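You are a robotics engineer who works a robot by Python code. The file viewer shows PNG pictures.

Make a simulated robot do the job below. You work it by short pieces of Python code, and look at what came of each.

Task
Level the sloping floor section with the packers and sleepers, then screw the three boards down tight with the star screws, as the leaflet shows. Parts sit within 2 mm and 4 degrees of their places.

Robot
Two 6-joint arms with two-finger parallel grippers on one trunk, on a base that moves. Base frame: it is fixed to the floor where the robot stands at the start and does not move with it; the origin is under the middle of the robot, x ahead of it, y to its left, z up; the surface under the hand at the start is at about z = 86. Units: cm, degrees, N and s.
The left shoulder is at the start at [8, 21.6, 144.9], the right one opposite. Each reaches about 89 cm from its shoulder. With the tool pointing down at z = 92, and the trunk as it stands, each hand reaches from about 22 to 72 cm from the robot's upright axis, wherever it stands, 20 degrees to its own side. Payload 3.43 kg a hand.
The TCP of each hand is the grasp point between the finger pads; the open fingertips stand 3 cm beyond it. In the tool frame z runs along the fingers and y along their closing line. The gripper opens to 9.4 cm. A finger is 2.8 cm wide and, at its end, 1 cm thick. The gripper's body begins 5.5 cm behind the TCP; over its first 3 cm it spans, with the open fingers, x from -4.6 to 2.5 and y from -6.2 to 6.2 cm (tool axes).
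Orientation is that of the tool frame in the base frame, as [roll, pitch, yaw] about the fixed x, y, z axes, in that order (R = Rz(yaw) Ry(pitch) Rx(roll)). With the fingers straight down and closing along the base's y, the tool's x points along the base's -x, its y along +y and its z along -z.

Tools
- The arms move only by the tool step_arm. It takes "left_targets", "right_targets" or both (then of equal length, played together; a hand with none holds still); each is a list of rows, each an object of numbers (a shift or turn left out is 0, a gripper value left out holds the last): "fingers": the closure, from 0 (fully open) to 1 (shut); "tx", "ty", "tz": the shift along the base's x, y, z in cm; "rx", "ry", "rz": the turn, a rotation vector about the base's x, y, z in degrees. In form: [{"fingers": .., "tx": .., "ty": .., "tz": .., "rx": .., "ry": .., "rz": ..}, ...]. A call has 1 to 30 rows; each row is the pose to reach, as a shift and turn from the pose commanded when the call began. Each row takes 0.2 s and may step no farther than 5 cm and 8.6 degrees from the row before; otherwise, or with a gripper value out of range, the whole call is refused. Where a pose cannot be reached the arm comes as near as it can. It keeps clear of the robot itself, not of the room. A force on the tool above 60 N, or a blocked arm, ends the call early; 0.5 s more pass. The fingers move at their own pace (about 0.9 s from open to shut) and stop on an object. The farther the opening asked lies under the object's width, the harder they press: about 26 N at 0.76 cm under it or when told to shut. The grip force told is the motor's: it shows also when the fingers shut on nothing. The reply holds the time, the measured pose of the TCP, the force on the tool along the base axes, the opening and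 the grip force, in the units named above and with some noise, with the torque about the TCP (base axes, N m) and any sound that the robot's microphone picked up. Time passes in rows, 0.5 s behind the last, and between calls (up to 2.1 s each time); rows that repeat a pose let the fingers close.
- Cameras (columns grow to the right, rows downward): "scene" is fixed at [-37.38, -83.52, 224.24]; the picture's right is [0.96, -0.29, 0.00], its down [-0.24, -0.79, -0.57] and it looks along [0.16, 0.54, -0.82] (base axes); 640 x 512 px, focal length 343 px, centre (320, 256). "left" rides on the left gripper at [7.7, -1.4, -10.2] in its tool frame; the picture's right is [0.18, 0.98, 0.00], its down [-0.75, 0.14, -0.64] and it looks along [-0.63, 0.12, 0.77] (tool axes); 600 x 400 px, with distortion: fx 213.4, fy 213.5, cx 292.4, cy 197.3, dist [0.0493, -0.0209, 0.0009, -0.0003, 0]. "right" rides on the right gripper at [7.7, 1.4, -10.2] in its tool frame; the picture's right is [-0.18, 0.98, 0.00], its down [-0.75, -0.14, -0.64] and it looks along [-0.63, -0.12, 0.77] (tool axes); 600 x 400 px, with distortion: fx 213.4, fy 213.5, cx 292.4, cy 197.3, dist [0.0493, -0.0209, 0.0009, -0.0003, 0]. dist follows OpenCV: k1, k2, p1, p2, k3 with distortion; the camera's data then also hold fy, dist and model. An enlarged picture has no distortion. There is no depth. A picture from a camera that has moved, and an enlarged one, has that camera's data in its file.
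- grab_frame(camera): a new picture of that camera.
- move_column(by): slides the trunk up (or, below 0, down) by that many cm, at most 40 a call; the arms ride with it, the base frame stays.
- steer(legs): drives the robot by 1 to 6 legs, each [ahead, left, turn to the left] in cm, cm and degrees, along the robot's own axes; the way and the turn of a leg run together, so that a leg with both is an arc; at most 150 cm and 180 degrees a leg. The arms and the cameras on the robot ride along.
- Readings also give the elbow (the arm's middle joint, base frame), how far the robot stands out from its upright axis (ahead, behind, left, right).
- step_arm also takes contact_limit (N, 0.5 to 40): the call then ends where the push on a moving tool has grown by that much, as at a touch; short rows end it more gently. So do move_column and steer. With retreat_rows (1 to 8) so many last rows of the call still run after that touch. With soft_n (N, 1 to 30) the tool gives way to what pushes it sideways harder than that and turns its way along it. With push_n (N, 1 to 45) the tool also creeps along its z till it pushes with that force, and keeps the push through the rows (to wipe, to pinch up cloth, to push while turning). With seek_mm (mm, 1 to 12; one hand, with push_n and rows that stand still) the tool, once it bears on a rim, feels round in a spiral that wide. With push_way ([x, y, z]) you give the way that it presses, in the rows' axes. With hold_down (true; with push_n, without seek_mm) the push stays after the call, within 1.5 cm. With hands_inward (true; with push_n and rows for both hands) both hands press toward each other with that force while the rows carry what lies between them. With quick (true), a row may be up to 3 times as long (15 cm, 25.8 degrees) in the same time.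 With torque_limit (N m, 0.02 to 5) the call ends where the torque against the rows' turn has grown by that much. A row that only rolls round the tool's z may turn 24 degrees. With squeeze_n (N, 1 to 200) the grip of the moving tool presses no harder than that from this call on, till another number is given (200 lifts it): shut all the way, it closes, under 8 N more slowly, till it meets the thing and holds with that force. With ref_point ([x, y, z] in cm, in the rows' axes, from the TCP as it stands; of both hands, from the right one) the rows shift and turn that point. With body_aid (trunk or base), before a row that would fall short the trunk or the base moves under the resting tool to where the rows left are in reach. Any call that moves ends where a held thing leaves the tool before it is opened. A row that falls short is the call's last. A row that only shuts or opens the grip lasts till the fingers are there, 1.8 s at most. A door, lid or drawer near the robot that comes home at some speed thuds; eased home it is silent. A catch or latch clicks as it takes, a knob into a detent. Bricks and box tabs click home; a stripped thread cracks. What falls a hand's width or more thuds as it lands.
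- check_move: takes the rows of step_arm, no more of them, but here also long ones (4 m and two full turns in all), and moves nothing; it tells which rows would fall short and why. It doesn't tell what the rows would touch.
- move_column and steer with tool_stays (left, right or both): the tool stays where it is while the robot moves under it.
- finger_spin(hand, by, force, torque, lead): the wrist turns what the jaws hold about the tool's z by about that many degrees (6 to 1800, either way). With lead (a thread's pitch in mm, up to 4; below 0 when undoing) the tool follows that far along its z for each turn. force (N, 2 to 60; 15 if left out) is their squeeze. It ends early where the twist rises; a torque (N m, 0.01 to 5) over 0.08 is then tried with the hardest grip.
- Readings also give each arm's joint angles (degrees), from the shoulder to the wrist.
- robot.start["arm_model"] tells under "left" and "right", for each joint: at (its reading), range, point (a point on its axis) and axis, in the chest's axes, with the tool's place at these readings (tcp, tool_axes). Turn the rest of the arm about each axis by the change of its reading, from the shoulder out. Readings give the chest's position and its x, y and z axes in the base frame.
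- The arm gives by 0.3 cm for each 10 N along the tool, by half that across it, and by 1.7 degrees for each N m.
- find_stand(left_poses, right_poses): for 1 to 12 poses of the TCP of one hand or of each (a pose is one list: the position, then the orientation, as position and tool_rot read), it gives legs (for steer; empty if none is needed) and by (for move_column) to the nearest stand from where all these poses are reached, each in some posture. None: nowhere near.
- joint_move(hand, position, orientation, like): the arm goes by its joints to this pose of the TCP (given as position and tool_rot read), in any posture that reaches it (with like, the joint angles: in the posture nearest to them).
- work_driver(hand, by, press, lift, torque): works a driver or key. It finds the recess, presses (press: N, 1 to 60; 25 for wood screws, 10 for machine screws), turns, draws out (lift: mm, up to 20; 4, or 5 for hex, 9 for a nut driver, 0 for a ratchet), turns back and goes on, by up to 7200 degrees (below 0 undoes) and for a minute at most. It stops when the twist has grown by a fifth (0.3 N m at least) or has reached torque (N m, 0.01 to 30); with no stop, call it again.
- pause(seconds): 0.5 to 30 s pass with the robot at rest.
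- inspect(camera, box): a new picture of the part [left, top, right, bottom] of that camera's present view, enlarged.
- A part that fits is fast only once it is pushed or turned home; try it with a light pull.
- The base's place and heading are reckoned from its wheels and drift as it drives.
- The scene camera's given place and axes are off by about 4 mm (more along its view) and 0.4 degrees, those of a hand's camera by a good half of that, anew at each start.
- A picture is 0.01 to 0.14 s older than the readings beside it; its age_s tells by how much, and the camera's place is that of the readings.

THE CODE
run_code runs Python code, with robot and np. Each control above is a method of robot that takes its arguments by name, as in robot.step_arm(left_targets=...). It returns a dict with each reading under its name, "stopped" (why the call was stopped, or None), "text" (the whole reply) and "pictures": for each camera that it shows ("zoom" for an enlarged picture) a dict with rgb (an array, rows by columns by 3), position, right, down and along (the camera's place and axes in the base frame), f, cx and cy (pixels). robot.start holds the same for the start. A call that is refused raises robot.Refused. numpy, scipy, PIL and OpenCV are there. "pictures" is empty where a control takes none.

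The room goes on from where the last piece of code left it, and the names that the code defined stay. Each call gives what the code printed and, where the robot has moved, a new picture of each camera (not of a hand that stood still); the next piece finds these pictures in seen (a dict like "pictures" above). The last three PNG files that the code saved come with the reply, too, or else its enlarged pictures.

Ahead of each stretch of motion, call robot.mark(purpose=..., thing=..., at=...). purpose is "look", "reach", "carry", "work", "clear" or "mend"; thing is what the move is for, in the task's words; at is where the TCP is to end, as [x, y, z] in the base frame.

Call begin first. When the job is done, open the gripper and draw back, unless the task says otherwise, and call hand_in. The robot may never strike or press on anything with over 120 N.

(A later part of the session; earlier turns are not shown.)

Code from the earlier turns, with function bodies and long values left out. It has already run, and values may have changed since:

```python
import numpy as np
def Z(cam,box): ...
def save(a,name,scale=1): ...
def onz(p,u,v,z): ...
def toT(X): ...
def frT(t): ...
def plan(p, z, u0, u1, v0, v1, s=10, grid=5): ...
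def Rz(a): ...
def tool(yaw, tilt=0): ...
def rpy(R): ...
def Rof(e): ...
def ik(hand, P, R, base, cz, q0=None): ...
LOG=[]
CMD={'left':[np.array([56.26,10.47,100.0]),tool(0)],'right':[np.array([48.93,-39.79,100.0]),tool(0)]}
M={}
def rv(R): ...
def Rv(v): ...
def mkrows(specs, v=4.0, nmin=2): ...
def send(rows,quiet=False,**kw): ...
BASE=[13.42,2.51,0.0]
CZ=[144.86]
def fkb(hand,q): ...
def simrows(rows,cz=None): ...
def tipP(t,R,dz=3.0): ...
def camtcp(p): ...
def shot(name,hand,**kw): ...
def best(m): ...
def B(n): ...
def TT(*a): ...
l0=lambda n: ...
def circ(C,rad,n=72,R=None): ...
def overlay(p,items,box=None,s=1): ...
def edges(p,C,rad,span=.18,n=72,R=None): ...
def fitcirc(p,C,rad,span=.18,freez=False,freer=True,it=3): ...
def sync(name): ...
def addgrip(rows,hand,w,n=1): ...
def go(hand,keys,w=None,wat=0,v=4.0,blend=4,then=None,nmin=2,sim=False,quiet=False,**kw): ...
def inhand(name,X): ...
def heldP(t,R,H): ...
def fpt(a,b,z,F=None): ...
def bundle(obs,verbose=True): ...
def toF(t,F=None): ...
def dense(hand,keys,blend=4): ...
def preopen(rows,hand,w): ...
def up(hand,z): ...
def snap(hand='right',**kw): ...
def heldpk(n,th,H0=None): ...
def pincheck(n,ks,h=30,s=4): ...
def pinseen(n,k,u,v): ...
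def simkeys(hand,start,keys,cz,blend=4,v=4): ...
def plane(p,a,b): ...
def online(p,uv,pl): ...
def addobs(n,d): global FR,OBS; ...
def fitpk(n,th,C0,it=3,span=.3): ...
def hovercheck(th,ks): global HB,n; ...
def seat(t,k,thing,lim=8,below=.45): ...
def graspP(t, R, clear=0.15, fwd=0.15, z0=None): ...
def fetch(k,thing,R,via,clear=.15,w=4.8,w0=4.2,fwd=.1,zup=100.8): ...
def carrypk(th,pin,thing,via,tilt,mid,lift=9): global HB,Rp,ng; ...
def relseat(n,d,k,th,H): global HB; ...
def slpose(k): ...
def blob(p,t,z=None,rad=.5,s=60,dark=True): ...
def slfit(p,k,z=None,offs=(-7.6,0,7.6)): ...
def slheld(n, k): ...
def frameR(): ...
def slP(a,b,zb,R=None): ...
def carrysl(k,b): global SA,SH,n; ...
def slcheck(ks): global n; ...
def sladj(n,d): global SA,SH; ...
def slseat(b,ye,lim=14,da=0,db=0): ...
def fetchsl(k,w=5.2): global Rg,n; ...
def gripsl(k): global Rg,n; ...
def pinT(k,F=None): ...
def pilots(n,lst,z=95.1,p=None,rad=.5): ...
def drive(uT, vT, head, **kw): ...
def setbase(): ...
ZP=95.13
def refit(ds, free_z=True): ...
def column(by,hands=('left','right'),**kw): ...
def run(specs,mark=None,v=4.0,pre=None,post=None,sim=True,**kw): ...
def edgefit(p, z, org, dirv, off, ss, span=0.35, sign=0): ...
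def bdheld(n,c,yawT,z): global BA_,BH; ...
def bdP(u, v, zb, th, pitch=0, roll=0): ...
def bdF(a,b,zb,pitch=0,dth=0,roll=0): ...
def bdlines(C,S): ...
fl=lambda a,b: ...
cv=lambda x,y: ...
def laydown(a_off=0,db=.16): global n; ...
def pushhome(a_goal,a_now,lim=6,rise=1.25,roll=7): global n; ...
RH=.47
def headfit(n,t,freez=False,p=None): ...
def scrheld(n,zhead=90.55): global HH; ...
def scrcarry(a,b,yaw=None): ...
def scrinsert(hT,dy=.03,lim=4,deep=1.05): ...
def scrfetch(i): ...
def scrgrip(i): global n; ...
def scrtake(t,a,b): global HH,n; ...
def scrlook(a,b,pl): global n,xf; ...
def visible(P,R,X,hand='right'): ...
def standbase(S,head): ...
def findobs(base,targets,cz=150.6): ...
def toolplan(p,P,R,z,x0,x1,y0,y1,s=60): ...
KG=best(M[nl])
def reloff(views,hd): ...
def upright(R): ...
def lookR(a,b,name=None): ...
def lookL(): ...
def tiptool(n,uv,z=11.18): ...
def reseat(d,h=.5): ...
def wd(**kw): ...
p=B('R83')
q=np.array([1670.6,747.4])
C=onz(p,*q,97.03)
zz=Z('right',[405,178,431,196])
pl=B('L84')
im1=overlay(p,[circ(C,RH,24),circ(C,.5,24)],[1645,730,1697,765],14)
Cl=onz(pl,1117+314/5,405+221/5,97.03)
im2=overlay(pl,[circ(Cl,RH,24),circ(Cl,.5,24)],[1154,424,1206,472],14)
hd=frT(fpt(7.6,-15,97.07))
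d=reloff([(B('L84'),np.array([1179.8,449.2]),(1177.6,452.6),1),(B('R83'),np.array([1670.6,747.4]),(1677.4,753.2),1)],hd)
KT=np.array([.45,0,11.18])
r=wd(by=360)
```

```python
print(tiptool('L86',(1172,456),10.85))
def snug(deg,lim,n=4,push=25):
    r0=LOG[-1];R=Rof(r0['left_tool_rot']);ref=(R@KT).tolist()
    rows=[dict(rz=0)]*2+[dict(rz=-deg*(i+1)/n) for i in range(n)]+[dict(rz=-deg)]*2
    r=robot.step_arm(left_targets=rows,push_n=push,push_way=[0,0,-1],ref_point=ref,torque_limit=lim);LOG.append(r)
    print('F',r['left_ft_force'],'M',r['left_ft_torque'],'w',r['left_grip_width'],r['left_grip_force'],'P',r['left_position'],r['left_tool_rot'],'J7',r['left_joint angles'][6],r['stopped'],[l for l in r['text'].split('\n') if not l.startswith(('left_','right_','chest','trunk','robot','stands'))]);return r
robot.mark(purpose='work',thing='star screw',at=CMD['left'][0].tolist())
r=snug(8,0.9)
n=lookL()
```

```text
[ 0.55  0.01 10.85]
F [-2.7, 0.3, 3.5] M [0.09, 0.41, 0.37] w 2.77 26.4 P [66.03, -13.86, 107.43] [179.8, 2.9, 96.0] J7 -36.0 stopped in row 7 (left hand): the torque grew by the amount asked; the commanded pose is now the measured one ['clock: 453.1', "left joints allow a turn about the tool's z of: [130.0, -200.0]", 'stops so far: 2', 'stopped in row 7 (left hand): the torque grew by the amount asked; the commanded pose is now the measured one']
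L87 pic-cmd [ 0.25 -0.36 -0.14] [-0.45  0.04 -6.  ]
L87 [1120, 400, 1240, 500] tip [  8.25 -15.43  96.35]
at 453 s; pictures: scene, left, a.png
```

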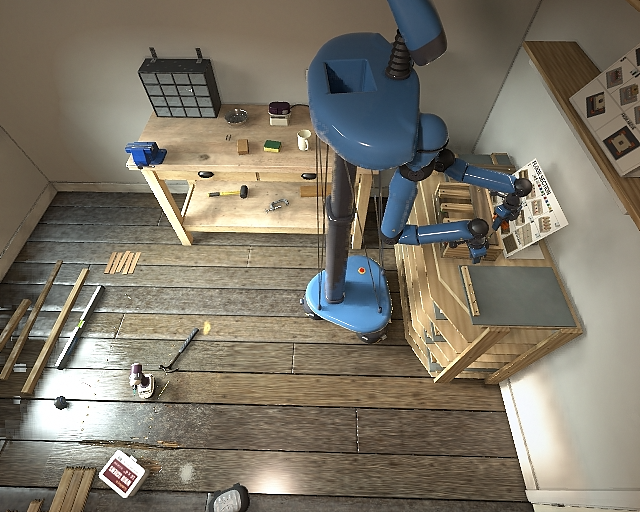

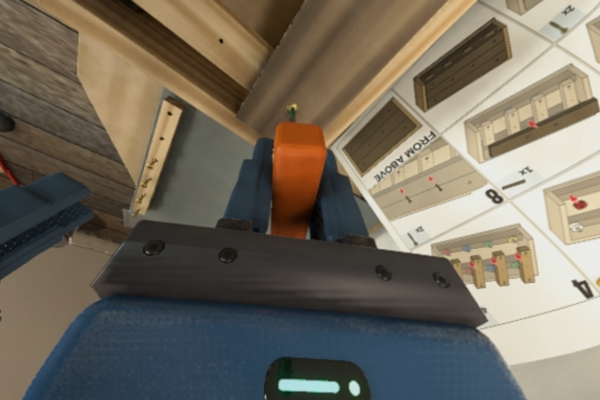

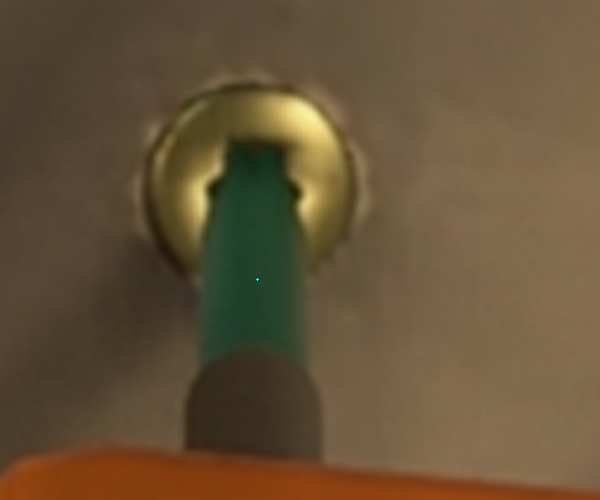

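```python
print(tiptool('L87',(1170.5,437.5),10.85))
nr=snap('right');nl=snap('left')
ims=[]
for k in ('L79',nl):
    p=B(k);ims.append(p['rgb'][400:1000,1000:1400])
p=B(nr)
save(np.hstack(ims),'a.png');save(p['rgb'][650:1500,1500:2400],'b.png')
P,R=CMD['left'];print(P,R.round(3),R.T@[0,0,-1.])
```

```text
[ 0.97 -0.11 10.85]
R88 pic-cmd [-0.04  0.17 -0.09] [-0.01 -0.01 -0.05]
L89 pic-cmd [ 0.08  0.12 -0.04] [-0.03  0.01  0.19]
[ 66.01 -13.84 107.53] [[-0.1   0.99  0.01]
 [ 0.99  0.1  -0.05]
 [-0.05  0.   -1.  ]] [ 0.05 -0.    1.  ]
at 453 s; pictures: a.png, b.png
```

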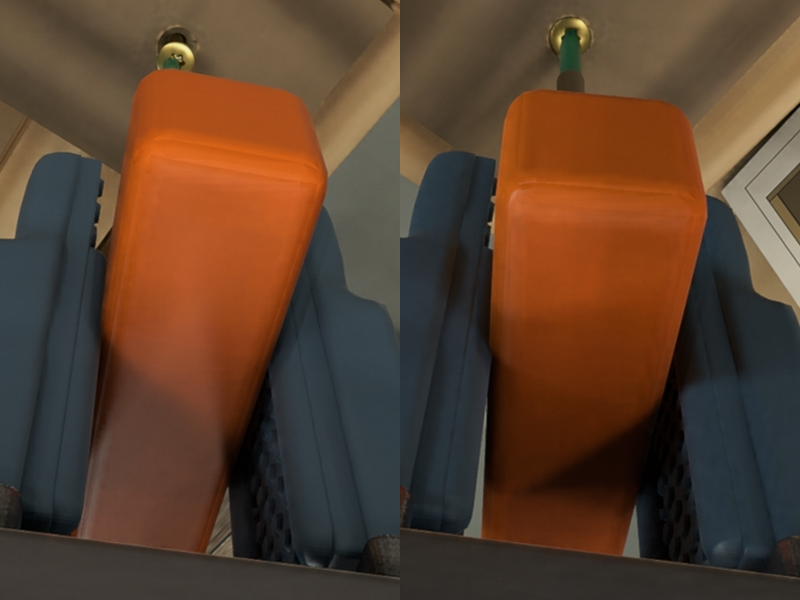

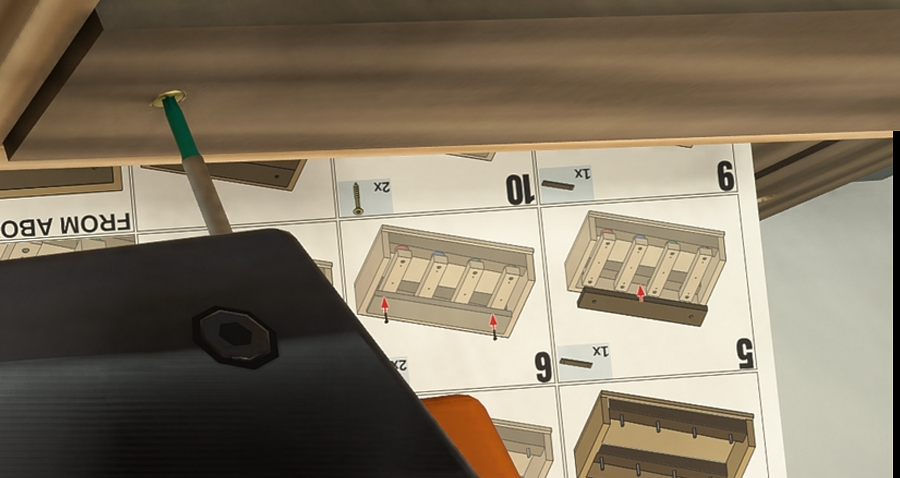

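```python
P,R=CMD['left'];G=np.array([.21,0,-.6]);g=P+R@G
# rotate about the tool's y so that world-down moves from +2.9 deg to -2.2 deg in the tool's x
Rn=Rz(6)@Rv(5.1*R[:,1])@R;print(np.degrees(Rn.T@[0,0,-1.]))
Pn=g+[0,0,-.08]+.08*R[:,0]-Rn@G
robot.mark(purpose='mend',thing='star key',at=Pn.tolist())
rows=mkrows({'left':dict(keys=[(Pn,Rn)])},v=4,nmin=7)
r=send(rows)
n=snap('left',cols=(1,2));p=B(n);save(p['rgb'][400:1000,1000:1400],'b.png');n=lookL()
```

```text
[-2.16 -0.1  57.25]
left cmdT [ 67.02   7.37 107.43] meas-cmd [ 0.   -0.18 -0.04] [-1.18 -0.54 -0.82] fk-cmd [ 0.1  -0.19  0.11] [-1.38 -0.6  -0.86] 
   F [-1.7, -2.6, 4.2] M [-0.31, 0.16, 0.02] w 2.61 gf 26.2 q [-36.4, 48.0, 0.0, 46.7, -0.7, -95.1, -30.3]
t 454.6 stopped None chest [12.81, 12.52, 150.49] []
L90 pic-cmd [-0.16 -0.13  0.11] [-1.36 -0.49 -0.82]
L91 pic-cmd [-0.17  0.04  0.04] [-0.04  0.07  0.02]
L91 [1120, 400, 1240, 500] tip [  7.95 -14.82  96.33]
at 455 s; pictures: scene, left, b.png, a.png
```

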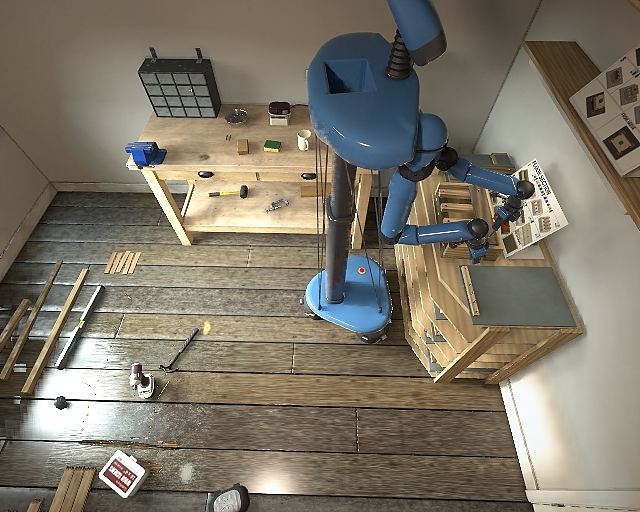

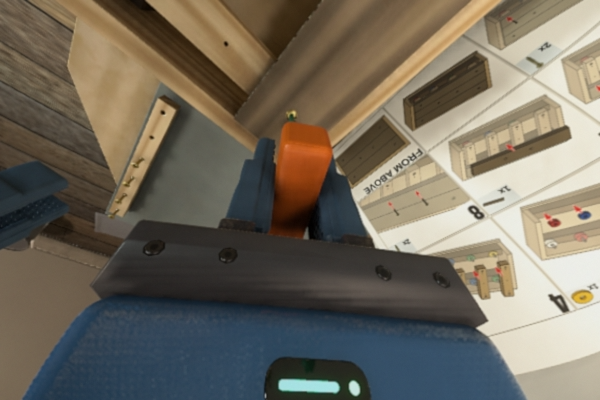

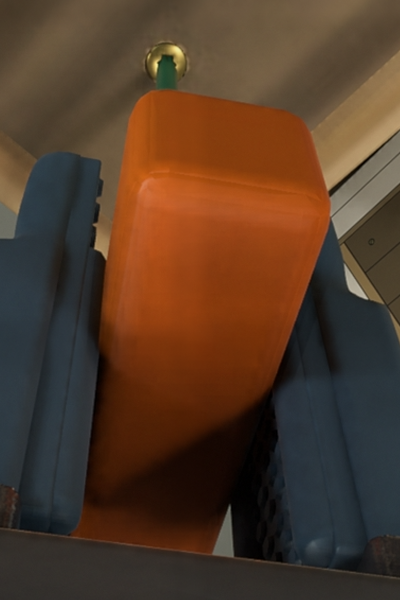

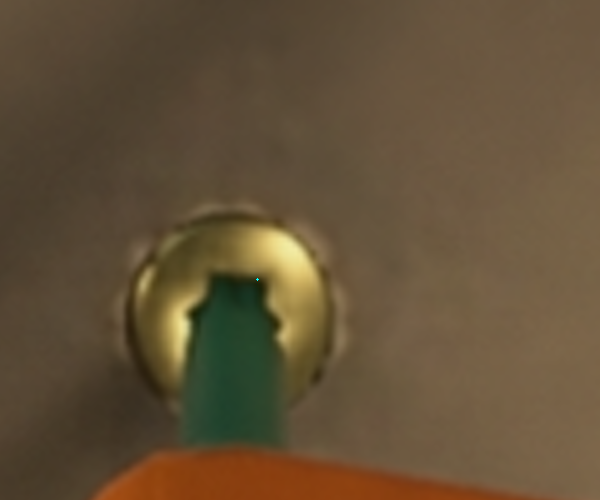

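```python
CMD['left']=[Pn.copy(),Rn.copy()]
P,R=CMD['left'];g=P+R@G
R1=Rv(2.3*R[:,1])@R;P1=g+[-.15,0,0]-R1@G
R2_=Rv(-2.0*R[:,1])@R1;P2=g+[-.15,0,0]-.15*R[:,0]-R2_@G
KT=np.array([.05,-.08,10.9])
robot.mark(purpose='mend',thing='star key',at=P2.tolist())
rows=mkrows({'left':dict(keys=[(P1,R1)])},v=4,nmin=3)
rows2=mkrows({'left':dict(keys=[(P2,R2_)])},v=4,nmin=2)['left_targets']
rows['left_targets']+=[rows['left_targets'][-1].copy(),rows2[-1]]
r=send(rows)
Re=tool(36,0);Pe=frT(fpt(7.6,15,99.4))-Re@KT
Rm=tool(-20,0);Pm=frT(fpt(7.6,0,101))-Rm@KT
print(ik('left',Pe,Re,BASE,CZ[0])[:3])
r=run({'left':dict(keys=[(P2+[0,0,1],R2_,.4),(P2+[0,0,3.8],upright(R2_),.8),(Pm,Rm),(Pe+[0,0,1.3],Re),(Pe,Re,.5)],blend=[.3,2,4,1])},('carry','star key',Pe))
n=lookL()
```

```text
left cmdT [ 66.95   7.19 107.42] meas-cmd [-0.15  0.19 -0.02] [-0.26 -0.56 -0.53] fk-cmd [ 0.08 -0.06  0.03] [-0.18 -0.55 -0.6 ] 
   F [-1.6, 0.2, 4.5] M [0.06, 0.13, 0.11] w 2.57 gf 26.3 q [-36.8, 49.0, 0.0, 44.6, -1.6, -95.2, -29.7]
t 456.0 stopped None chest [12.94, 12.72, 150.5] []
(array([  -6.36,   33.49,    0.  ,   78.33,    0.  , -111.83,   54.57]), 3.293163213882207e-14, 3.1720918680215107)
left 21 rows; margin 1.0 err 0.00 minJ4 45 elbow z 122 end q [  -6.   33.    0.   78.    0. -112.   55.] elbowT [ 37.44  37.93 122.43]
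left cmdT [ 68.29  37.63 110.3 ] meas-cmd [ 0.08  0.18 -0.3 ] [ 0.86  0.   -0.9 ] fk-cmd [ 0.19  0.07 -0.15] [ 0.77 -0.05 -0.72] 
   F [-0.7, 0.0, -0.3] M [0.03, 0.0, 0.01] w 2.57 gf 25.7 q [-6.5, 33.8, 0.0, 77.5, -0.8, -111.5, 53.7]
t 460.5 stopped None chest [13.09, 12.58, 150.51] []
L92 pic-cmd [ 0.16  0.14 -0.16] [ 0.85 -0.07 -0.6 ]
L92 [1114, 420, 1234, 520] tip [ 7.65 15.31 99.21]
at 461 s; pictures: scene, left, a.png
```

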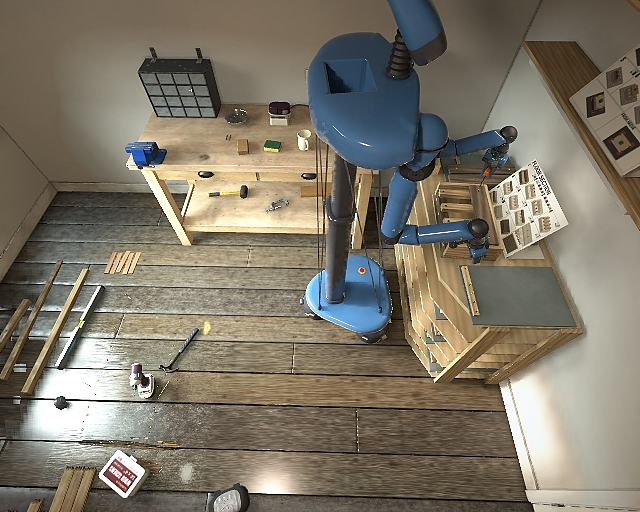

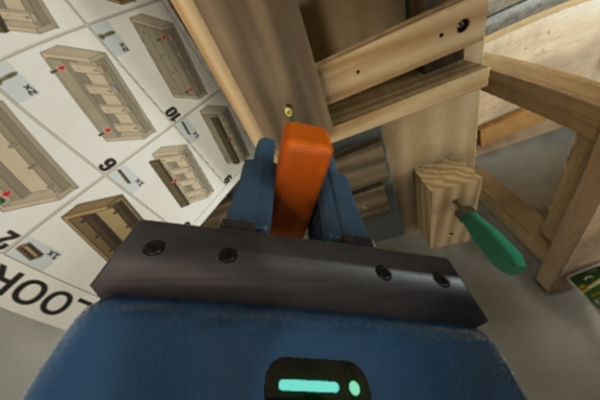

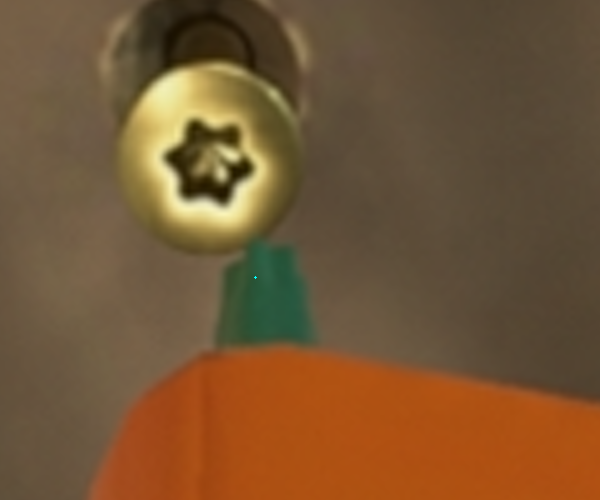

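```python
p=B('L92');P,R=CMD['left']
kt=tiptool('L92',(1167.2,475.6),10.9);print(kt);tip=P+R@kt
for z in (98.05,98.25):
    C,rad,e=fitcirc(p,onz(p,1156,452,z),RH,span=.1);print(z,toF(toT(C)),'rad %.3f'%rad,e,'tip-head',tip-C)
print('csk',toF(toT(onz(p,1155.4,432.4,96.85))),toF(toT(onz(p,1155.4,432.4,97.03))))
d=pilots('L92',[(0,15),(0,5),(-7.6,15)],ZP);print(refit([(p,d)]))
save(overlay(p,[circ(C,RH,20)],[1100,390,1220,500],5),'a.png')
```

```text
[ 0.05 -0.02 10.9 ]
98.05 [ 7.76 15.   98.05] rad 0.409 0.013874492357164443 tip-head [-0.02  0.38  1.16]
98.25 [ 7.73 14.94 98.25] rad 0.406 0.013404754286229023 tip-head [0.03 0.42 0.96]
csk [ 7.78 15.   96.85] [ 7.75 14.94 97.03]
0 15 [ 0.16 15.03 95.13] dia 0.33
0 5 not seen
-7.6 15 [-7.46 15.06 95.13] dia 0.34
refit [59.97 23.06 -3.57  0.03] res [ 0.3  0.1 -0.3 -0.2]
[59.97 23.06 -3.57  0.03]
at 461 s; pictures: a.png
```

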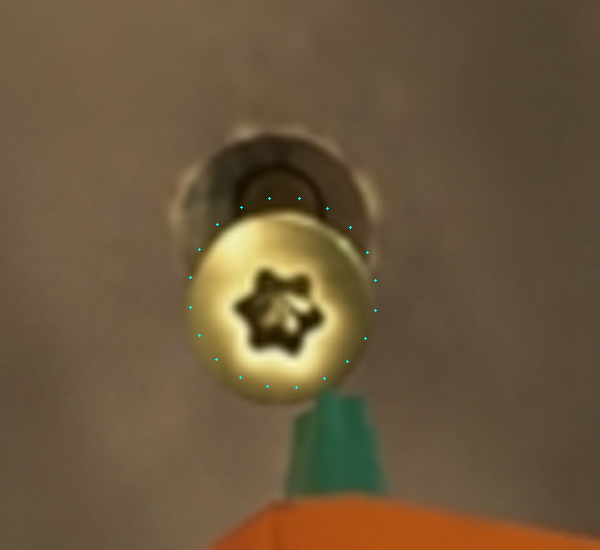

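```python
C=onz(p,1156,451.8,98.12);d=tip-C;print(d)
KT=np.array([-.05,-.06,10.9])
reseat(d,.55);n=lookL();p=B(n);P,R=CMD['left'];print(rv(upright(R)@R.T),LOG[-1]['left_joint angles'])
```

```text
[-0.06  0.33  1.09]
t 461.2 stopped None chest [13.1, 12.59, 150.51] []
L93 pic-cmd [-0.05 -0.08 -0.04] [0.04 0.11 0.6 ]
L93 [1114, 424, 1234, 524] tip [ 7.91 15.04 98.66]
[ 0.02 -0.12 -0.  ] [-6.4, 33.8, 0.0, 76.5, 0.1, -110.4, 54.4]
at 461 s; pictures: scene, left, a.png
```

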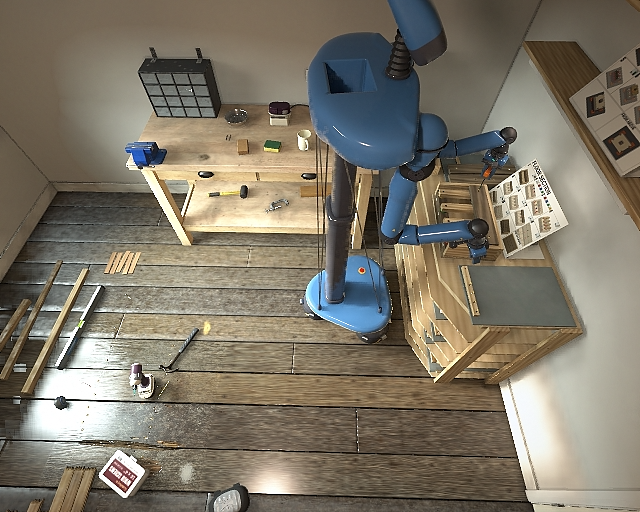

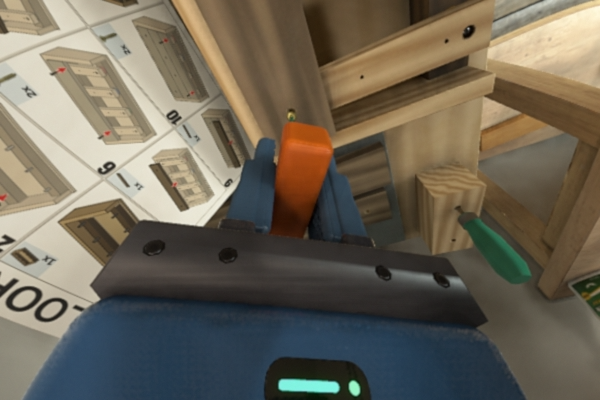

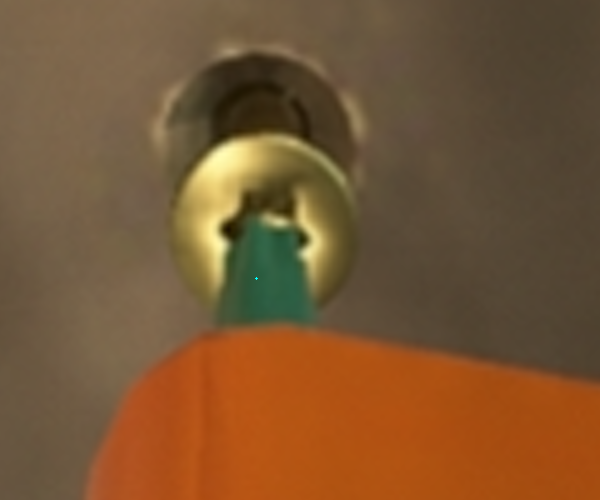

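```python
r=wd();n=lookL()
```

```text
{'stopped': None, 'left_position': [76.63, 14.68, 108.77], 'left_tool_rot': [180.0, -0.4, 21.8], 'left_ft_force': [0.3, 0.0, -0.3], 'left_ft_torque': [-0.06, -0.13, -0.01], 'left_grip_width': 2.57, 'left_grip_force': 25.7, 'left_joint angles': [-6.6, 32.9, 0.0, 76.7, -0.2, -109.2, -139.6]}
['clock: 525.4', 'stops so far: 2', 'turned: 360.0']
L94 pic-cmd [-0.05  0.17 -0.87] [ -0.6   -0.13 166.08]
L94 [1114, 424, 1234, 524] tip [ 7.7  15.09 97.9 ]
at 525 s; pictures: scene, left, a.png
```

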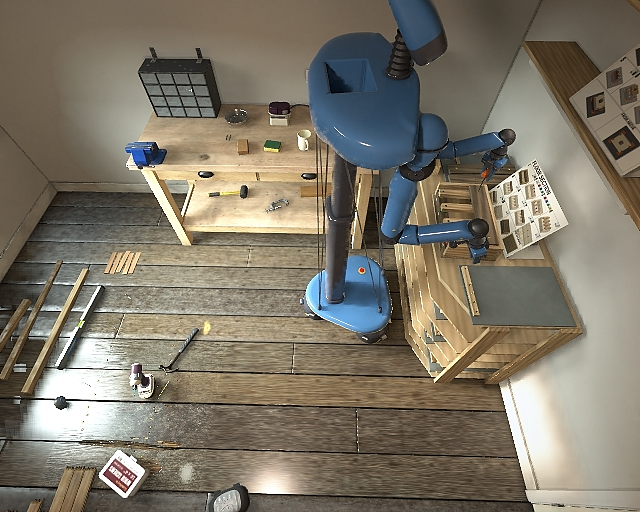

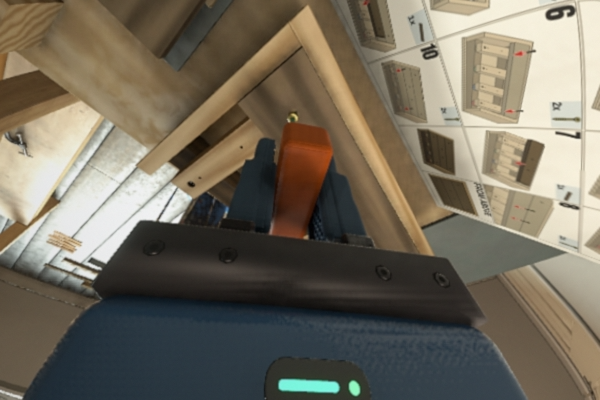

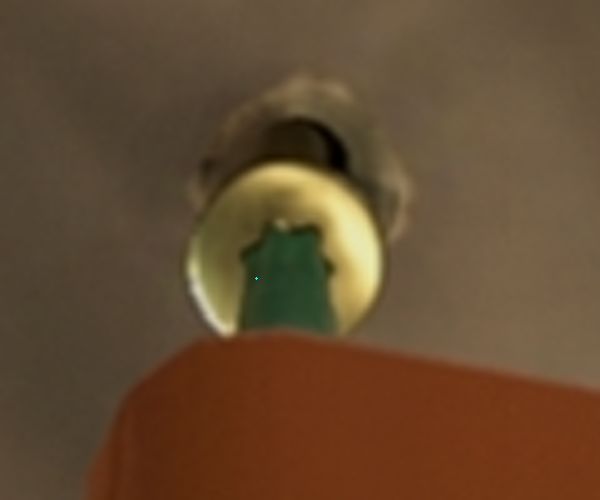

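```python
def offL(n,head,tipuv,h):
    # tip minus head, from the left picture, given the tip's height h over the head
    p=B(n);P,R=best(M[n]);kt=tiptool(n,tipuv,KT[2]);tip=P+R@kt;C=onz(p,*head,tip[2]-h);print('kt',kt,'tip-head',tip-C);return tip-C
d=offL('L94',(1114+286/5,424+259/5),(1114+288/5,424+268/5),.08)
reseat(d);r=wd();n=lookL()
```

```text
kt [ 0.02  0.1  10.9 ] tip-head [-0.01 -0.02  0.08]
t 526.3 stopped None chest [12.95, 12.67, 150.55] []
{'stopped': None, 'left_position': [76.55, 14.53, 108.16], 'left_tool_rot': [179.9, 0.4, 33.5], 'left_ft_force': [0.9, 1.2, -1.0], 'left_ft_torque': [0.0, 0.03, 0.01], 'left_grip_width': 2.57, 'left_grip_force': 25.7, 'left_joint angles': [-6.3, 33.1, 0.0, 75.3, 0.3, -108.6, -127.9]}
['clock: 580.1', 'stops so far: 2', 'turned: 732.0']
L95 pic-cmd [-0.07 -0.05 -1.01] [-0.27  0.26 11.89]
L95 [1114, 424, 1234, 524] tip [ 7.6  14.95 97.34]
at 580 s; pictures: scene, left, a.png
```

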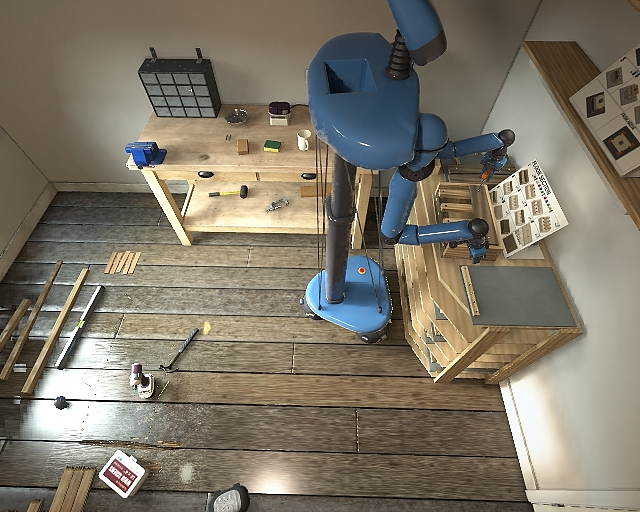

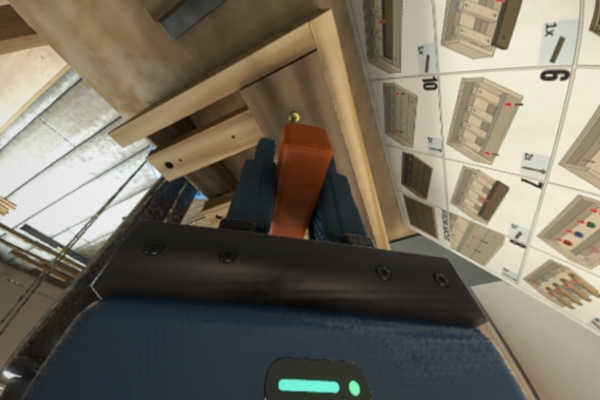

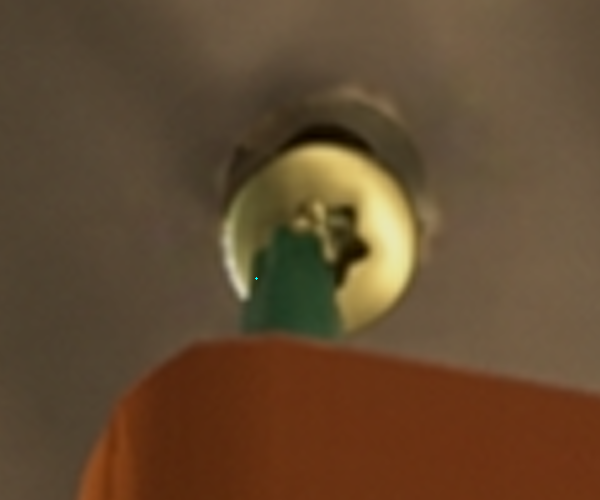

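```python
d=offL('L95',(1114+321/5,424+238/5),(1114+293/5,424+265/5),.15)
reseat(d);r=wd();n=lookL()
```

```text
kt [ 0.04  0.12 10.9 ] tip-head [-0.15  0.04  0.15]
t 581.0 stopped None chest [12.96, 12.68, 150.55] []
{'stopped': 'the twist has grown', 'left_position': [76.8, 14.65, 107.36], 'left_tool_rot': [-179.7, 0.8, 158.9], 'left_ft_force': [-2.4, 0.5, 2.3], 'left_ft_torque': [-0.05, 0.3, -0.01], 'left_grip_width': 2.57, 'left_grip_force': 26.1, 'left_joint angles': [-6.4, 32.6, 0.0, 74.6, 0.3, -106.5, -2.4]}
['clock: 632.0', 'stops so far: 2', 'turned: 583.0', 'stopped: the twist has grown']
L96 pic-cmd [ 0.12  0.09 -1.26] [ -0.93   0.13 125.46]
L96 [1114, 424, 1234, 524] tip [ 8.09 14.93 96.49]
at 632 s; pictures: scene, left, a.png
```

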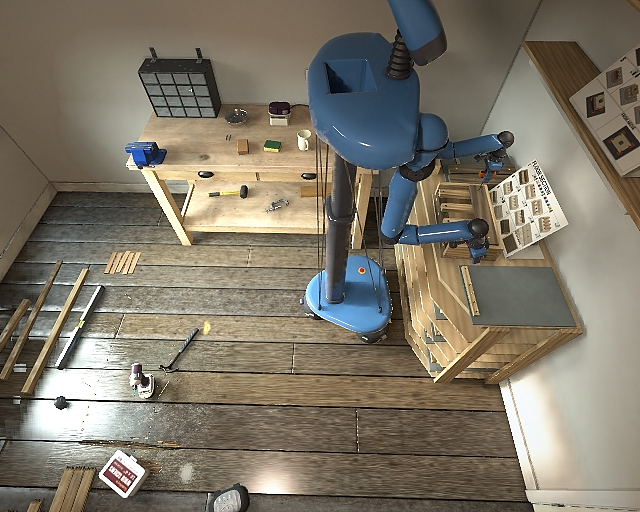

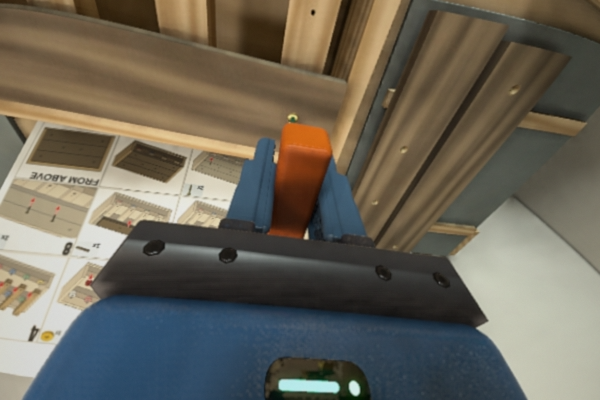

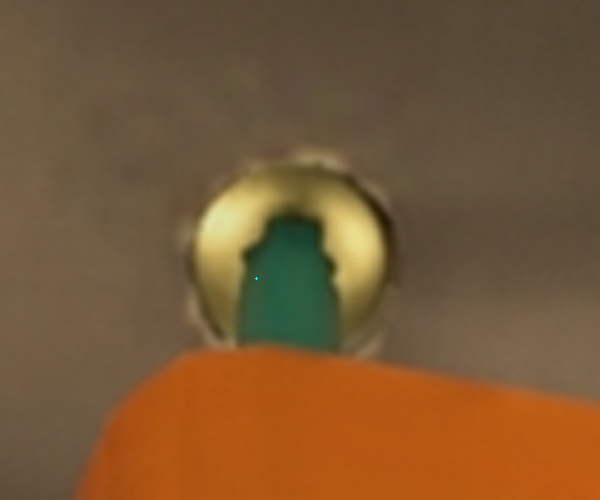

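```python
def keyhome(dT=(0,0)):
    P,R=CMD['left'];F=np.array(LOG[-1]['left_ft_force']);rel=np.r_[F[:2]*.05,0]
    Rg=KG[1];Pg=KG[0]+frT([dT[0],dT[1],0]);Ph=Pg+[0,0,7.3];t=toT(Pg)
    keys=[(P+rel+[0,0,1],R,.4),(P+rel+[0,0,3.5],upright(R),.8),(frT([t[0]+10,t[1]-15,111.3]),tool(-21.5,6)),(frT([t[0]+4,t[1]-1.2,110]),tool(-21.5,3)),(Ph+[0,0,2],Rg,.8),(Ph,Rg,.5)]
    return run({'left':dict(keys=keys,blend=[.3,2,4,2,1])},('carry','star key',Pg))
print(toT(KG[0]),rpy(KG[1]))
r=keyhome()
n=snap('left');p=B(n);save(p['rgb'][250:750,900:1500],'b.png');n=lookL()
```

```text
[51.94 73.42 98.17] [-179.76   -0.15  158.34]
left 16 rows; margin 1.3 err 0.00 minJ4 75 elbow z 120 end q [  37.   28.    0.   79.    0. -107.  -47.] elbowT [ 29.07  51.97 120.28]
left cmdT [ 51.94  73.42 105.47] meas-cmd [ 0.01  0.11 -0.43] [-0.3  -0.59 -0.24] fk-cmd [ 0.24 -0.05 -0.11] [-0.19 -0.63 -0.19] 
   F [-0.3, 0.0, -0.2] M [0.05, 0.0, -0.01] w 2.57 gf 26.1 q [37.4, 27.8, 0.0, 78.9, 0.5, -106.5, -46.9]
t 635.6 stopped None chest [12.95, 12.7, 150.55] []
L97 pic-cmd [ 0.17  0.02 -0.26] [-0.25 -0.54 -0.06]
L98 pic-cmd [ 0.    0.02 -0.03] [-0.02  0.05  0.11]
L98 [1114, 424, 1234, 524] tip [-10.64  49.77  94.34]
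at 636 s; pictures: scene, left, b.png, a.png
```

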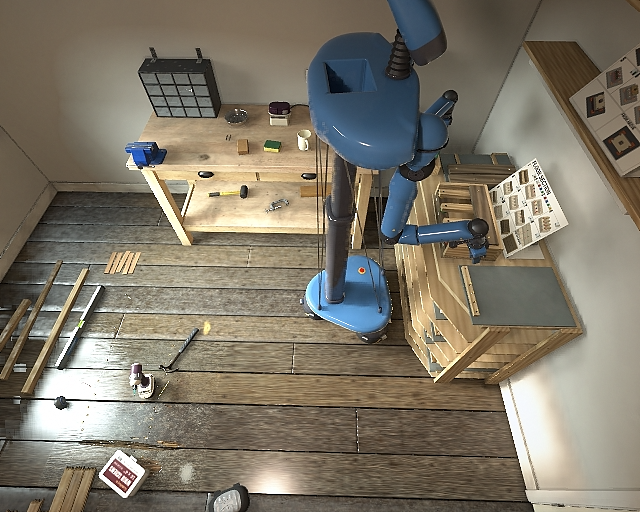

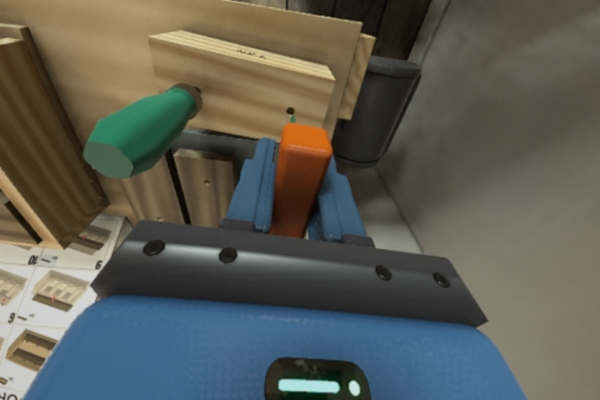

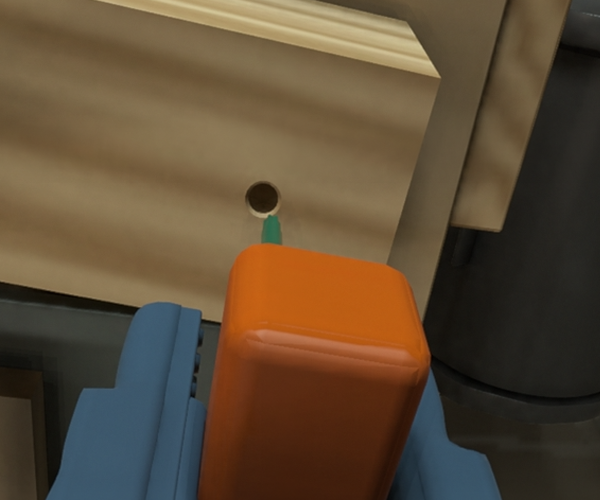

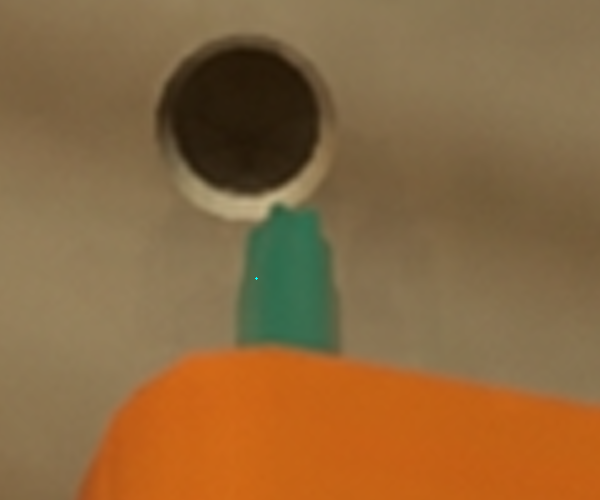

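```python
p=B('L98');P,R=CMD['left'];kt=tiptool('L98',(1171.8,473),10.9);tip=P+R@kt;C=onz(p,1163,449.4,93.2);print(kt,tip-C,toT(C))
def keyin(tip,C,kt,lim=7):
    P,R=CMD['left'];Rn=upright(R);k=lambda z:(np.r_[C[:2],z]-Rn@kt,Rn)
    return go('left',[k(93.7),k(87.0)],v=.5,blend=.15,contact_limit=lim)
robot.mark(purpose='carry',thing='star key',at=KG[0].tolist())
r=keyin(tip,C,kt);print('tip z',r['left_position'][2]-10.9);save(np.zeros((8,8,3)),'a.png')
```

```text
[ 0.13  0.08 10.9 ] [0.22 0.19 1.14] [51.91 73.27 93.2 ]
left cmdT [52.04 73.18 97.9 ] meas-cmd [-0.04  0.05 -0.03] [0.13 0.06 0.03] fk-cmd [-0.01 -0.13  0.08] [ 0.17  0.08 -0.06] 
   F [0.3, 0.6, 0.2] M [0.0, 0.0, 0.01] w 2.57 gf 26.0 q [36.9, 26.4, 0.0, 67.9, -0.2, -94.3, -46.6]
t 639.7 stopped None chest [12.94, 12.69, 150.55] []
tip z 86.97
at 640 s; pictures: scene, left, a.png
```

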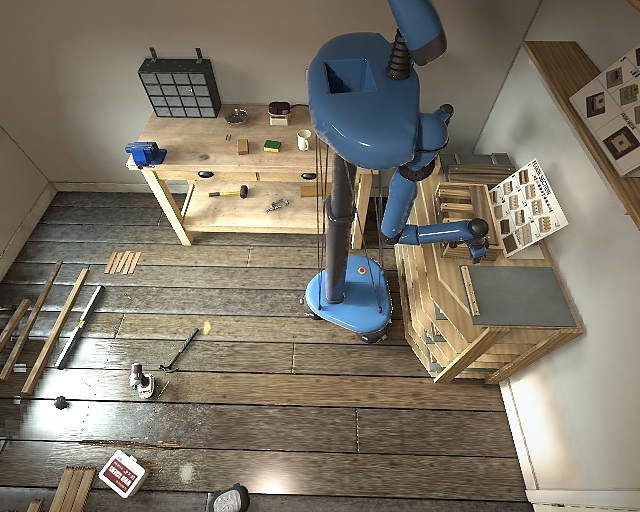

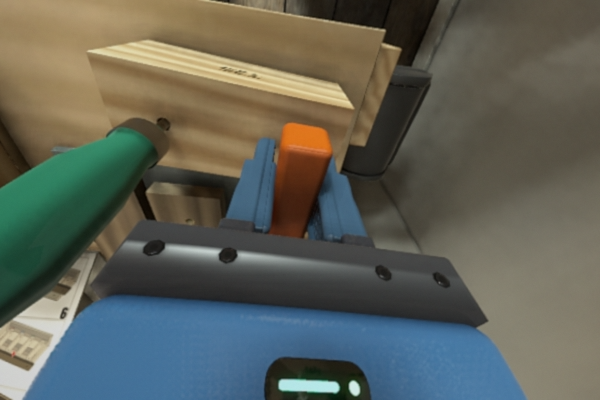

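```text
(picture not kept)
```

```python
KG2=[CMD['left'][0].copy(),CMD['left'][1].copy()]
print('BH',BH,'BA_',BA_.round(3),'CZ',CZ,BASE)
Rb=tool(-18-1,15);Pb=graspP((78.2,53.8),Rb,0,.25,z0=88.3)
poses={'hover':(Pb+[0,0,4],Rb),'grasp':(Pb,Rb),'lift':(Pb+[0,0,11],Rb),'c1':bdP(71.5,47,99,35),'c2':bdP(64,34,99,70),'pre':bdF(-1.75,0,97.7),'laid':bdF(-1.75,0,95.1),'home':bdF(0,0,96.6)}
for cz in (150.5,147,144,141,138):
    print('cz',cz)
    for k,(P_,R_) in poses.items():
        q,e,m,el=ik('left',P_,R_,BASE,cz);print('  ',k,q.round(),'err %.2f mar %.1f'%(e,m),toT(el).round())
```

```text
BH [0.04 0.06 1.08] BA_ [[-0.97  0.   -0.26]
 [ 0.    1.   -0.  ]
 [ 0.26 -0.   -0.97]] CZ [150.58499999999998] [13.1, 12.46, -12.2]
cz 150.5
   hover [  9.  53.   0.  12.   5. -49. -19.] err 1.34 mar 10.5 [ 45.  46. 132.]
   grasp [  9.  50.   0.  12.   5. -43. -19.] err 3.14 mar 10.5 [ 43.  46. 130.]
   lift [  9.  47.   0.  38.   4. -70. -17.] err 0.00 mar 35.6 [ 42.  46. 129.]
   c1 [  0.  29.   0.  69.  -7. -85.  29.] err 0.00 mar 29.8 [ 35.  40. 121.]
   c2 [ -17.   22.    0.   81.  -15. -100.   78.] err 0.00 mar 15.0 [ 31.  35. 118.]
   pre [ -31.   20.    0.   81.  -15. -106.  108.] err 0.00 mar 8.7 [ 29.  31. 118.]
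   laid [ -31.   20.    0.   76.  -14. -102.  110.] err 0.00 mar 13.1 [ 29.  31. 118.]
   home [ -30.   23.    0.   75.  -14. -103.  108.] err 0.00 mar 12.2 [ 30.  31. 119.]
cz 147
   hover [  9.  54.   0.  17.   5. -57. -18.] err 0.00 mar 15.3 [ 45.  46. 129.]
   grasp [  9.  53.   0.  12.   5. -49. -19.] err 1.55 mar 10.5 [ 44.  46. 128.]
   lift [  9.  46.   0.  47.   4. -78. -16.] err 0.00 mar 36.9 [ 42.  46. 124.]
   c1 [  0.  30.   0.  75.  -7. -91.  28.] err 0.00 mar 23.9 [ 35.  40. 117.]
   c2 [ -17.   23.    0.   86.  -15. -106.   76.] err 0.00 mar 9.3 [ 31.  35. 115.]
   pre [ -31.   21.    0.   86.  -15. -112.  107.] err 0.00 mar 3.0 [ 29.  31. 115.]
   laid [ -31.   21.    0.   82.  -15. -108.  108.] err 0.00 mar 7.2 [ 29.  31. 114.]
   home [ -30.   24.    0.   80.  -15. -109.  107.] err 0.00 mar 6.4 [ 31.  31. 115.]
cz 144
   hover [  9.  48.   0.  36.   4. -69. -17.] err 0.00 mar 33.9 [ 43.  46. 122.]
   grasp [  9.  55.   0.  12.   5. -53. -19.] err 0.33 mar 10.5 [ 45.  46. 127.]
   lift [  9.  45.   0.  53.   4. -84. -16.] err 0.00 mar 31.3 [ 42.  46. 121.]
   c1 [  0.  31.   0.  79.  -7. -96.  27.] err 0.00 mar 19.1 [ 36.  40. 115.]
   c2 [ -17.   24.    0.   90.  -16. -110.   75.] err 0.00 mar 4.7 [ 32.  35. 112.]
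   pre [ -31.   22.    0.   90.  -16. -117.  105.] err 0.00 mar -1.8 [ 30.  31. 112.]
   laid [ -31.   21.    0.   87.  -15. -113.  107.] err 0.00 mar 2.3 [ 29.  31. 112.]
   home [ -30.   24.    0.   84.  -15. -113.  105.] err 0.00 mar 1.6 [ 31.  31. 113.]
cz 141
   hover [  9.  46.   0.  45.   4. -76. -17.] err 0.00 mar 38.9 [ 42.  46. 118.]
   grasp [  9.  49.   0.  32.   4. -66. -17.] err 0.00 mar 29.9 [ 43.  46. 120.]
   lift [  9.  46.   0.  57.   4. -89. -16.] err 0.00 mar 26.4 [ 42.  46. 118.]
   c1 [   0.   32.    0.   82.   -7. -100.   27.] err 0.00 mar 14.5 [ 37.  41. 112.]
   c2 [ -17.   25.    0.   93.  -16. -115.   74.] err 0.00 mar 0.1 [ 33.  35. 110.]
   pre [ -31.   24.    0.   93.  -17. -121.  104.] err 0.00 mar -6.4 [ 31.  30. 109.]
   laid [ -31.   22.    0.   90.  -16. -117.  105.] err 0.00 mar -2.4 [ 30.  31. 109.]
   home [ -30.   26.    0.   88.  -16. -118.  104.] err 0.00 mar -3.1 [ 32.  30. 110.]
cz 138
   hover [  9.  45.   0.  51.   4. -82. -16.] err 0.00 mar 33.1 [ 42.  46. 115.]
   grasp [  9.  46.   0.  42.   4. -74. -17.] err 0.00 mar 40.0 [ 42.  46. 116.]
   lift [  9.  47.   0.  61.   4. -93. -15.] err 0.00 mar 21.9 [ 42.  46. 116.]
   c1 [   0.   34.    0.   85.   -7. -105.   26.] err 0.00 mar 10.1 [ 37.  41. 110.]
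   c2 [ -17.   27.    0.   96.  -17. -119.   72.] err 0.00 mar -4.3 [ 34.  34. 108.]
   pre [ -31.   26.    0.   96.  -17. -126.  102.] err 0.00 mar -10.9 [ 32.  30. 107.]
   laid [ -31.   24.    0.   94.  -17. -122.  104.] err 0.00 mar -7.0 [ 31.  30. 106.]
   home [ -30.   27.    0.   91.  -17. -123.  103.] err 0.00 mar -7.5 [ 32.  30. 108.]
at 640 s; pictures: none, as the robot has not moved
```

```python
P,R=CMD['left']
robot.mark(purpose='clear',thing='star key',at=(P+[0,0,7]).tolist())
rows=mkrows({'left':dict(keys=[(P+[0,0,7],R,.8),(frT([61,72,106.5]),tool(-20,6)),(Pb+[0,0,13],Rb)],blend=[2,5],w=8.2,wat=.45)},v=4)
preopen(rows,'left',3.8);simrows(rows);print(robot.check_move(**rows)['text'])
print([ (round(x['tz'],1),round(x.get('fingers',-1),2)) for x in rows['left_targets']])
```

```text
left 14 rows; margin 9.9 err 0.00 minJ4 43 elbow z 120 end q [  9.  46.   0.  43.   4. -75. -17.] elbowT [ 42.06  45.64 128.17]
every row is in reach
Traceback (most recent call last):
  File "code166", line 5, in <module>
    print([ (round(x['tz'],1),round(x.get('fingers',-1),2)) for x in rows['left_targets']])
                   ~^^^^^^
KeyError: 'tz'
at 640 s; pictures: scene
```

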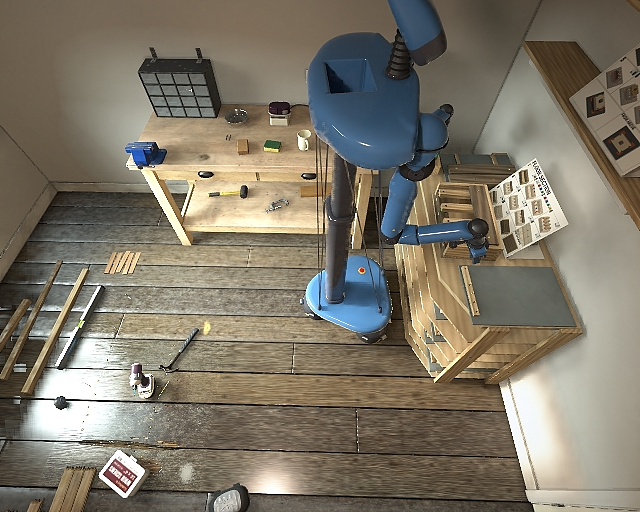

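```python
print([ (round(x.get('tx',0),1),round(x.get('ty',0),1),round(x.get('tz',0),1),round(x.get('fingers',-1),2)) for x in rows['left_targets']])
robot.mark(purpose='reach',thing='middle board',at=Pb.tolist())
r=send(rows)
n=snap('left');p=B(n)
save(plan(p,90.11,56,100,44,70,s=18,grid=2),'a.png')
```

```text
[(0, 0, 0, 0.6), (0.0, 0.0, 1.0, -1), (0.0, 0.0, 3.4, -1), (0.4, -0.2, 6.6, -1), (3.7, -1.8, 7.7, -1), (7.0, -3.9, 8.2, -1), (9.5, -6.9, 8.3, 0.13), (11.2, -10.4, 8.0, 0.13), (12.9, -14.0, 7.6, 0.13), (14.5, -17.5, 7.2, 0.13), (16.2, -21.1, 6.9, 0.13), (17.6, -24.1, 6.6, 0.13), (18.4, -25.8, 6.4, 0.13), (18.7, -26.4, 6.4, 0.13)]
left cmdT [ 77.97  53.8  104.26] meas-cmd [ 0.09 -0.06 -0.06] [0.34 0.1  0.18] fk-cmd [ 0.26 -0.2   0.22] [0.35 0.1  0.18] 
   F [0.1, 0.5, -0.2] M [0.04, 0.03, 0.03] w 8.2 gf 0.1 q [9.0, 47.0, 0.0, 41.9, 3.8, -74.6, -16.2]
t 643.3 stopped None chest [12.94, 12.68, 150.55] []
L99 pic-cmd [0.21 0.05 0.1 ] [ 0.37 -0.02  0.34]
at 643 s; pictures: scene, left, a.png
```

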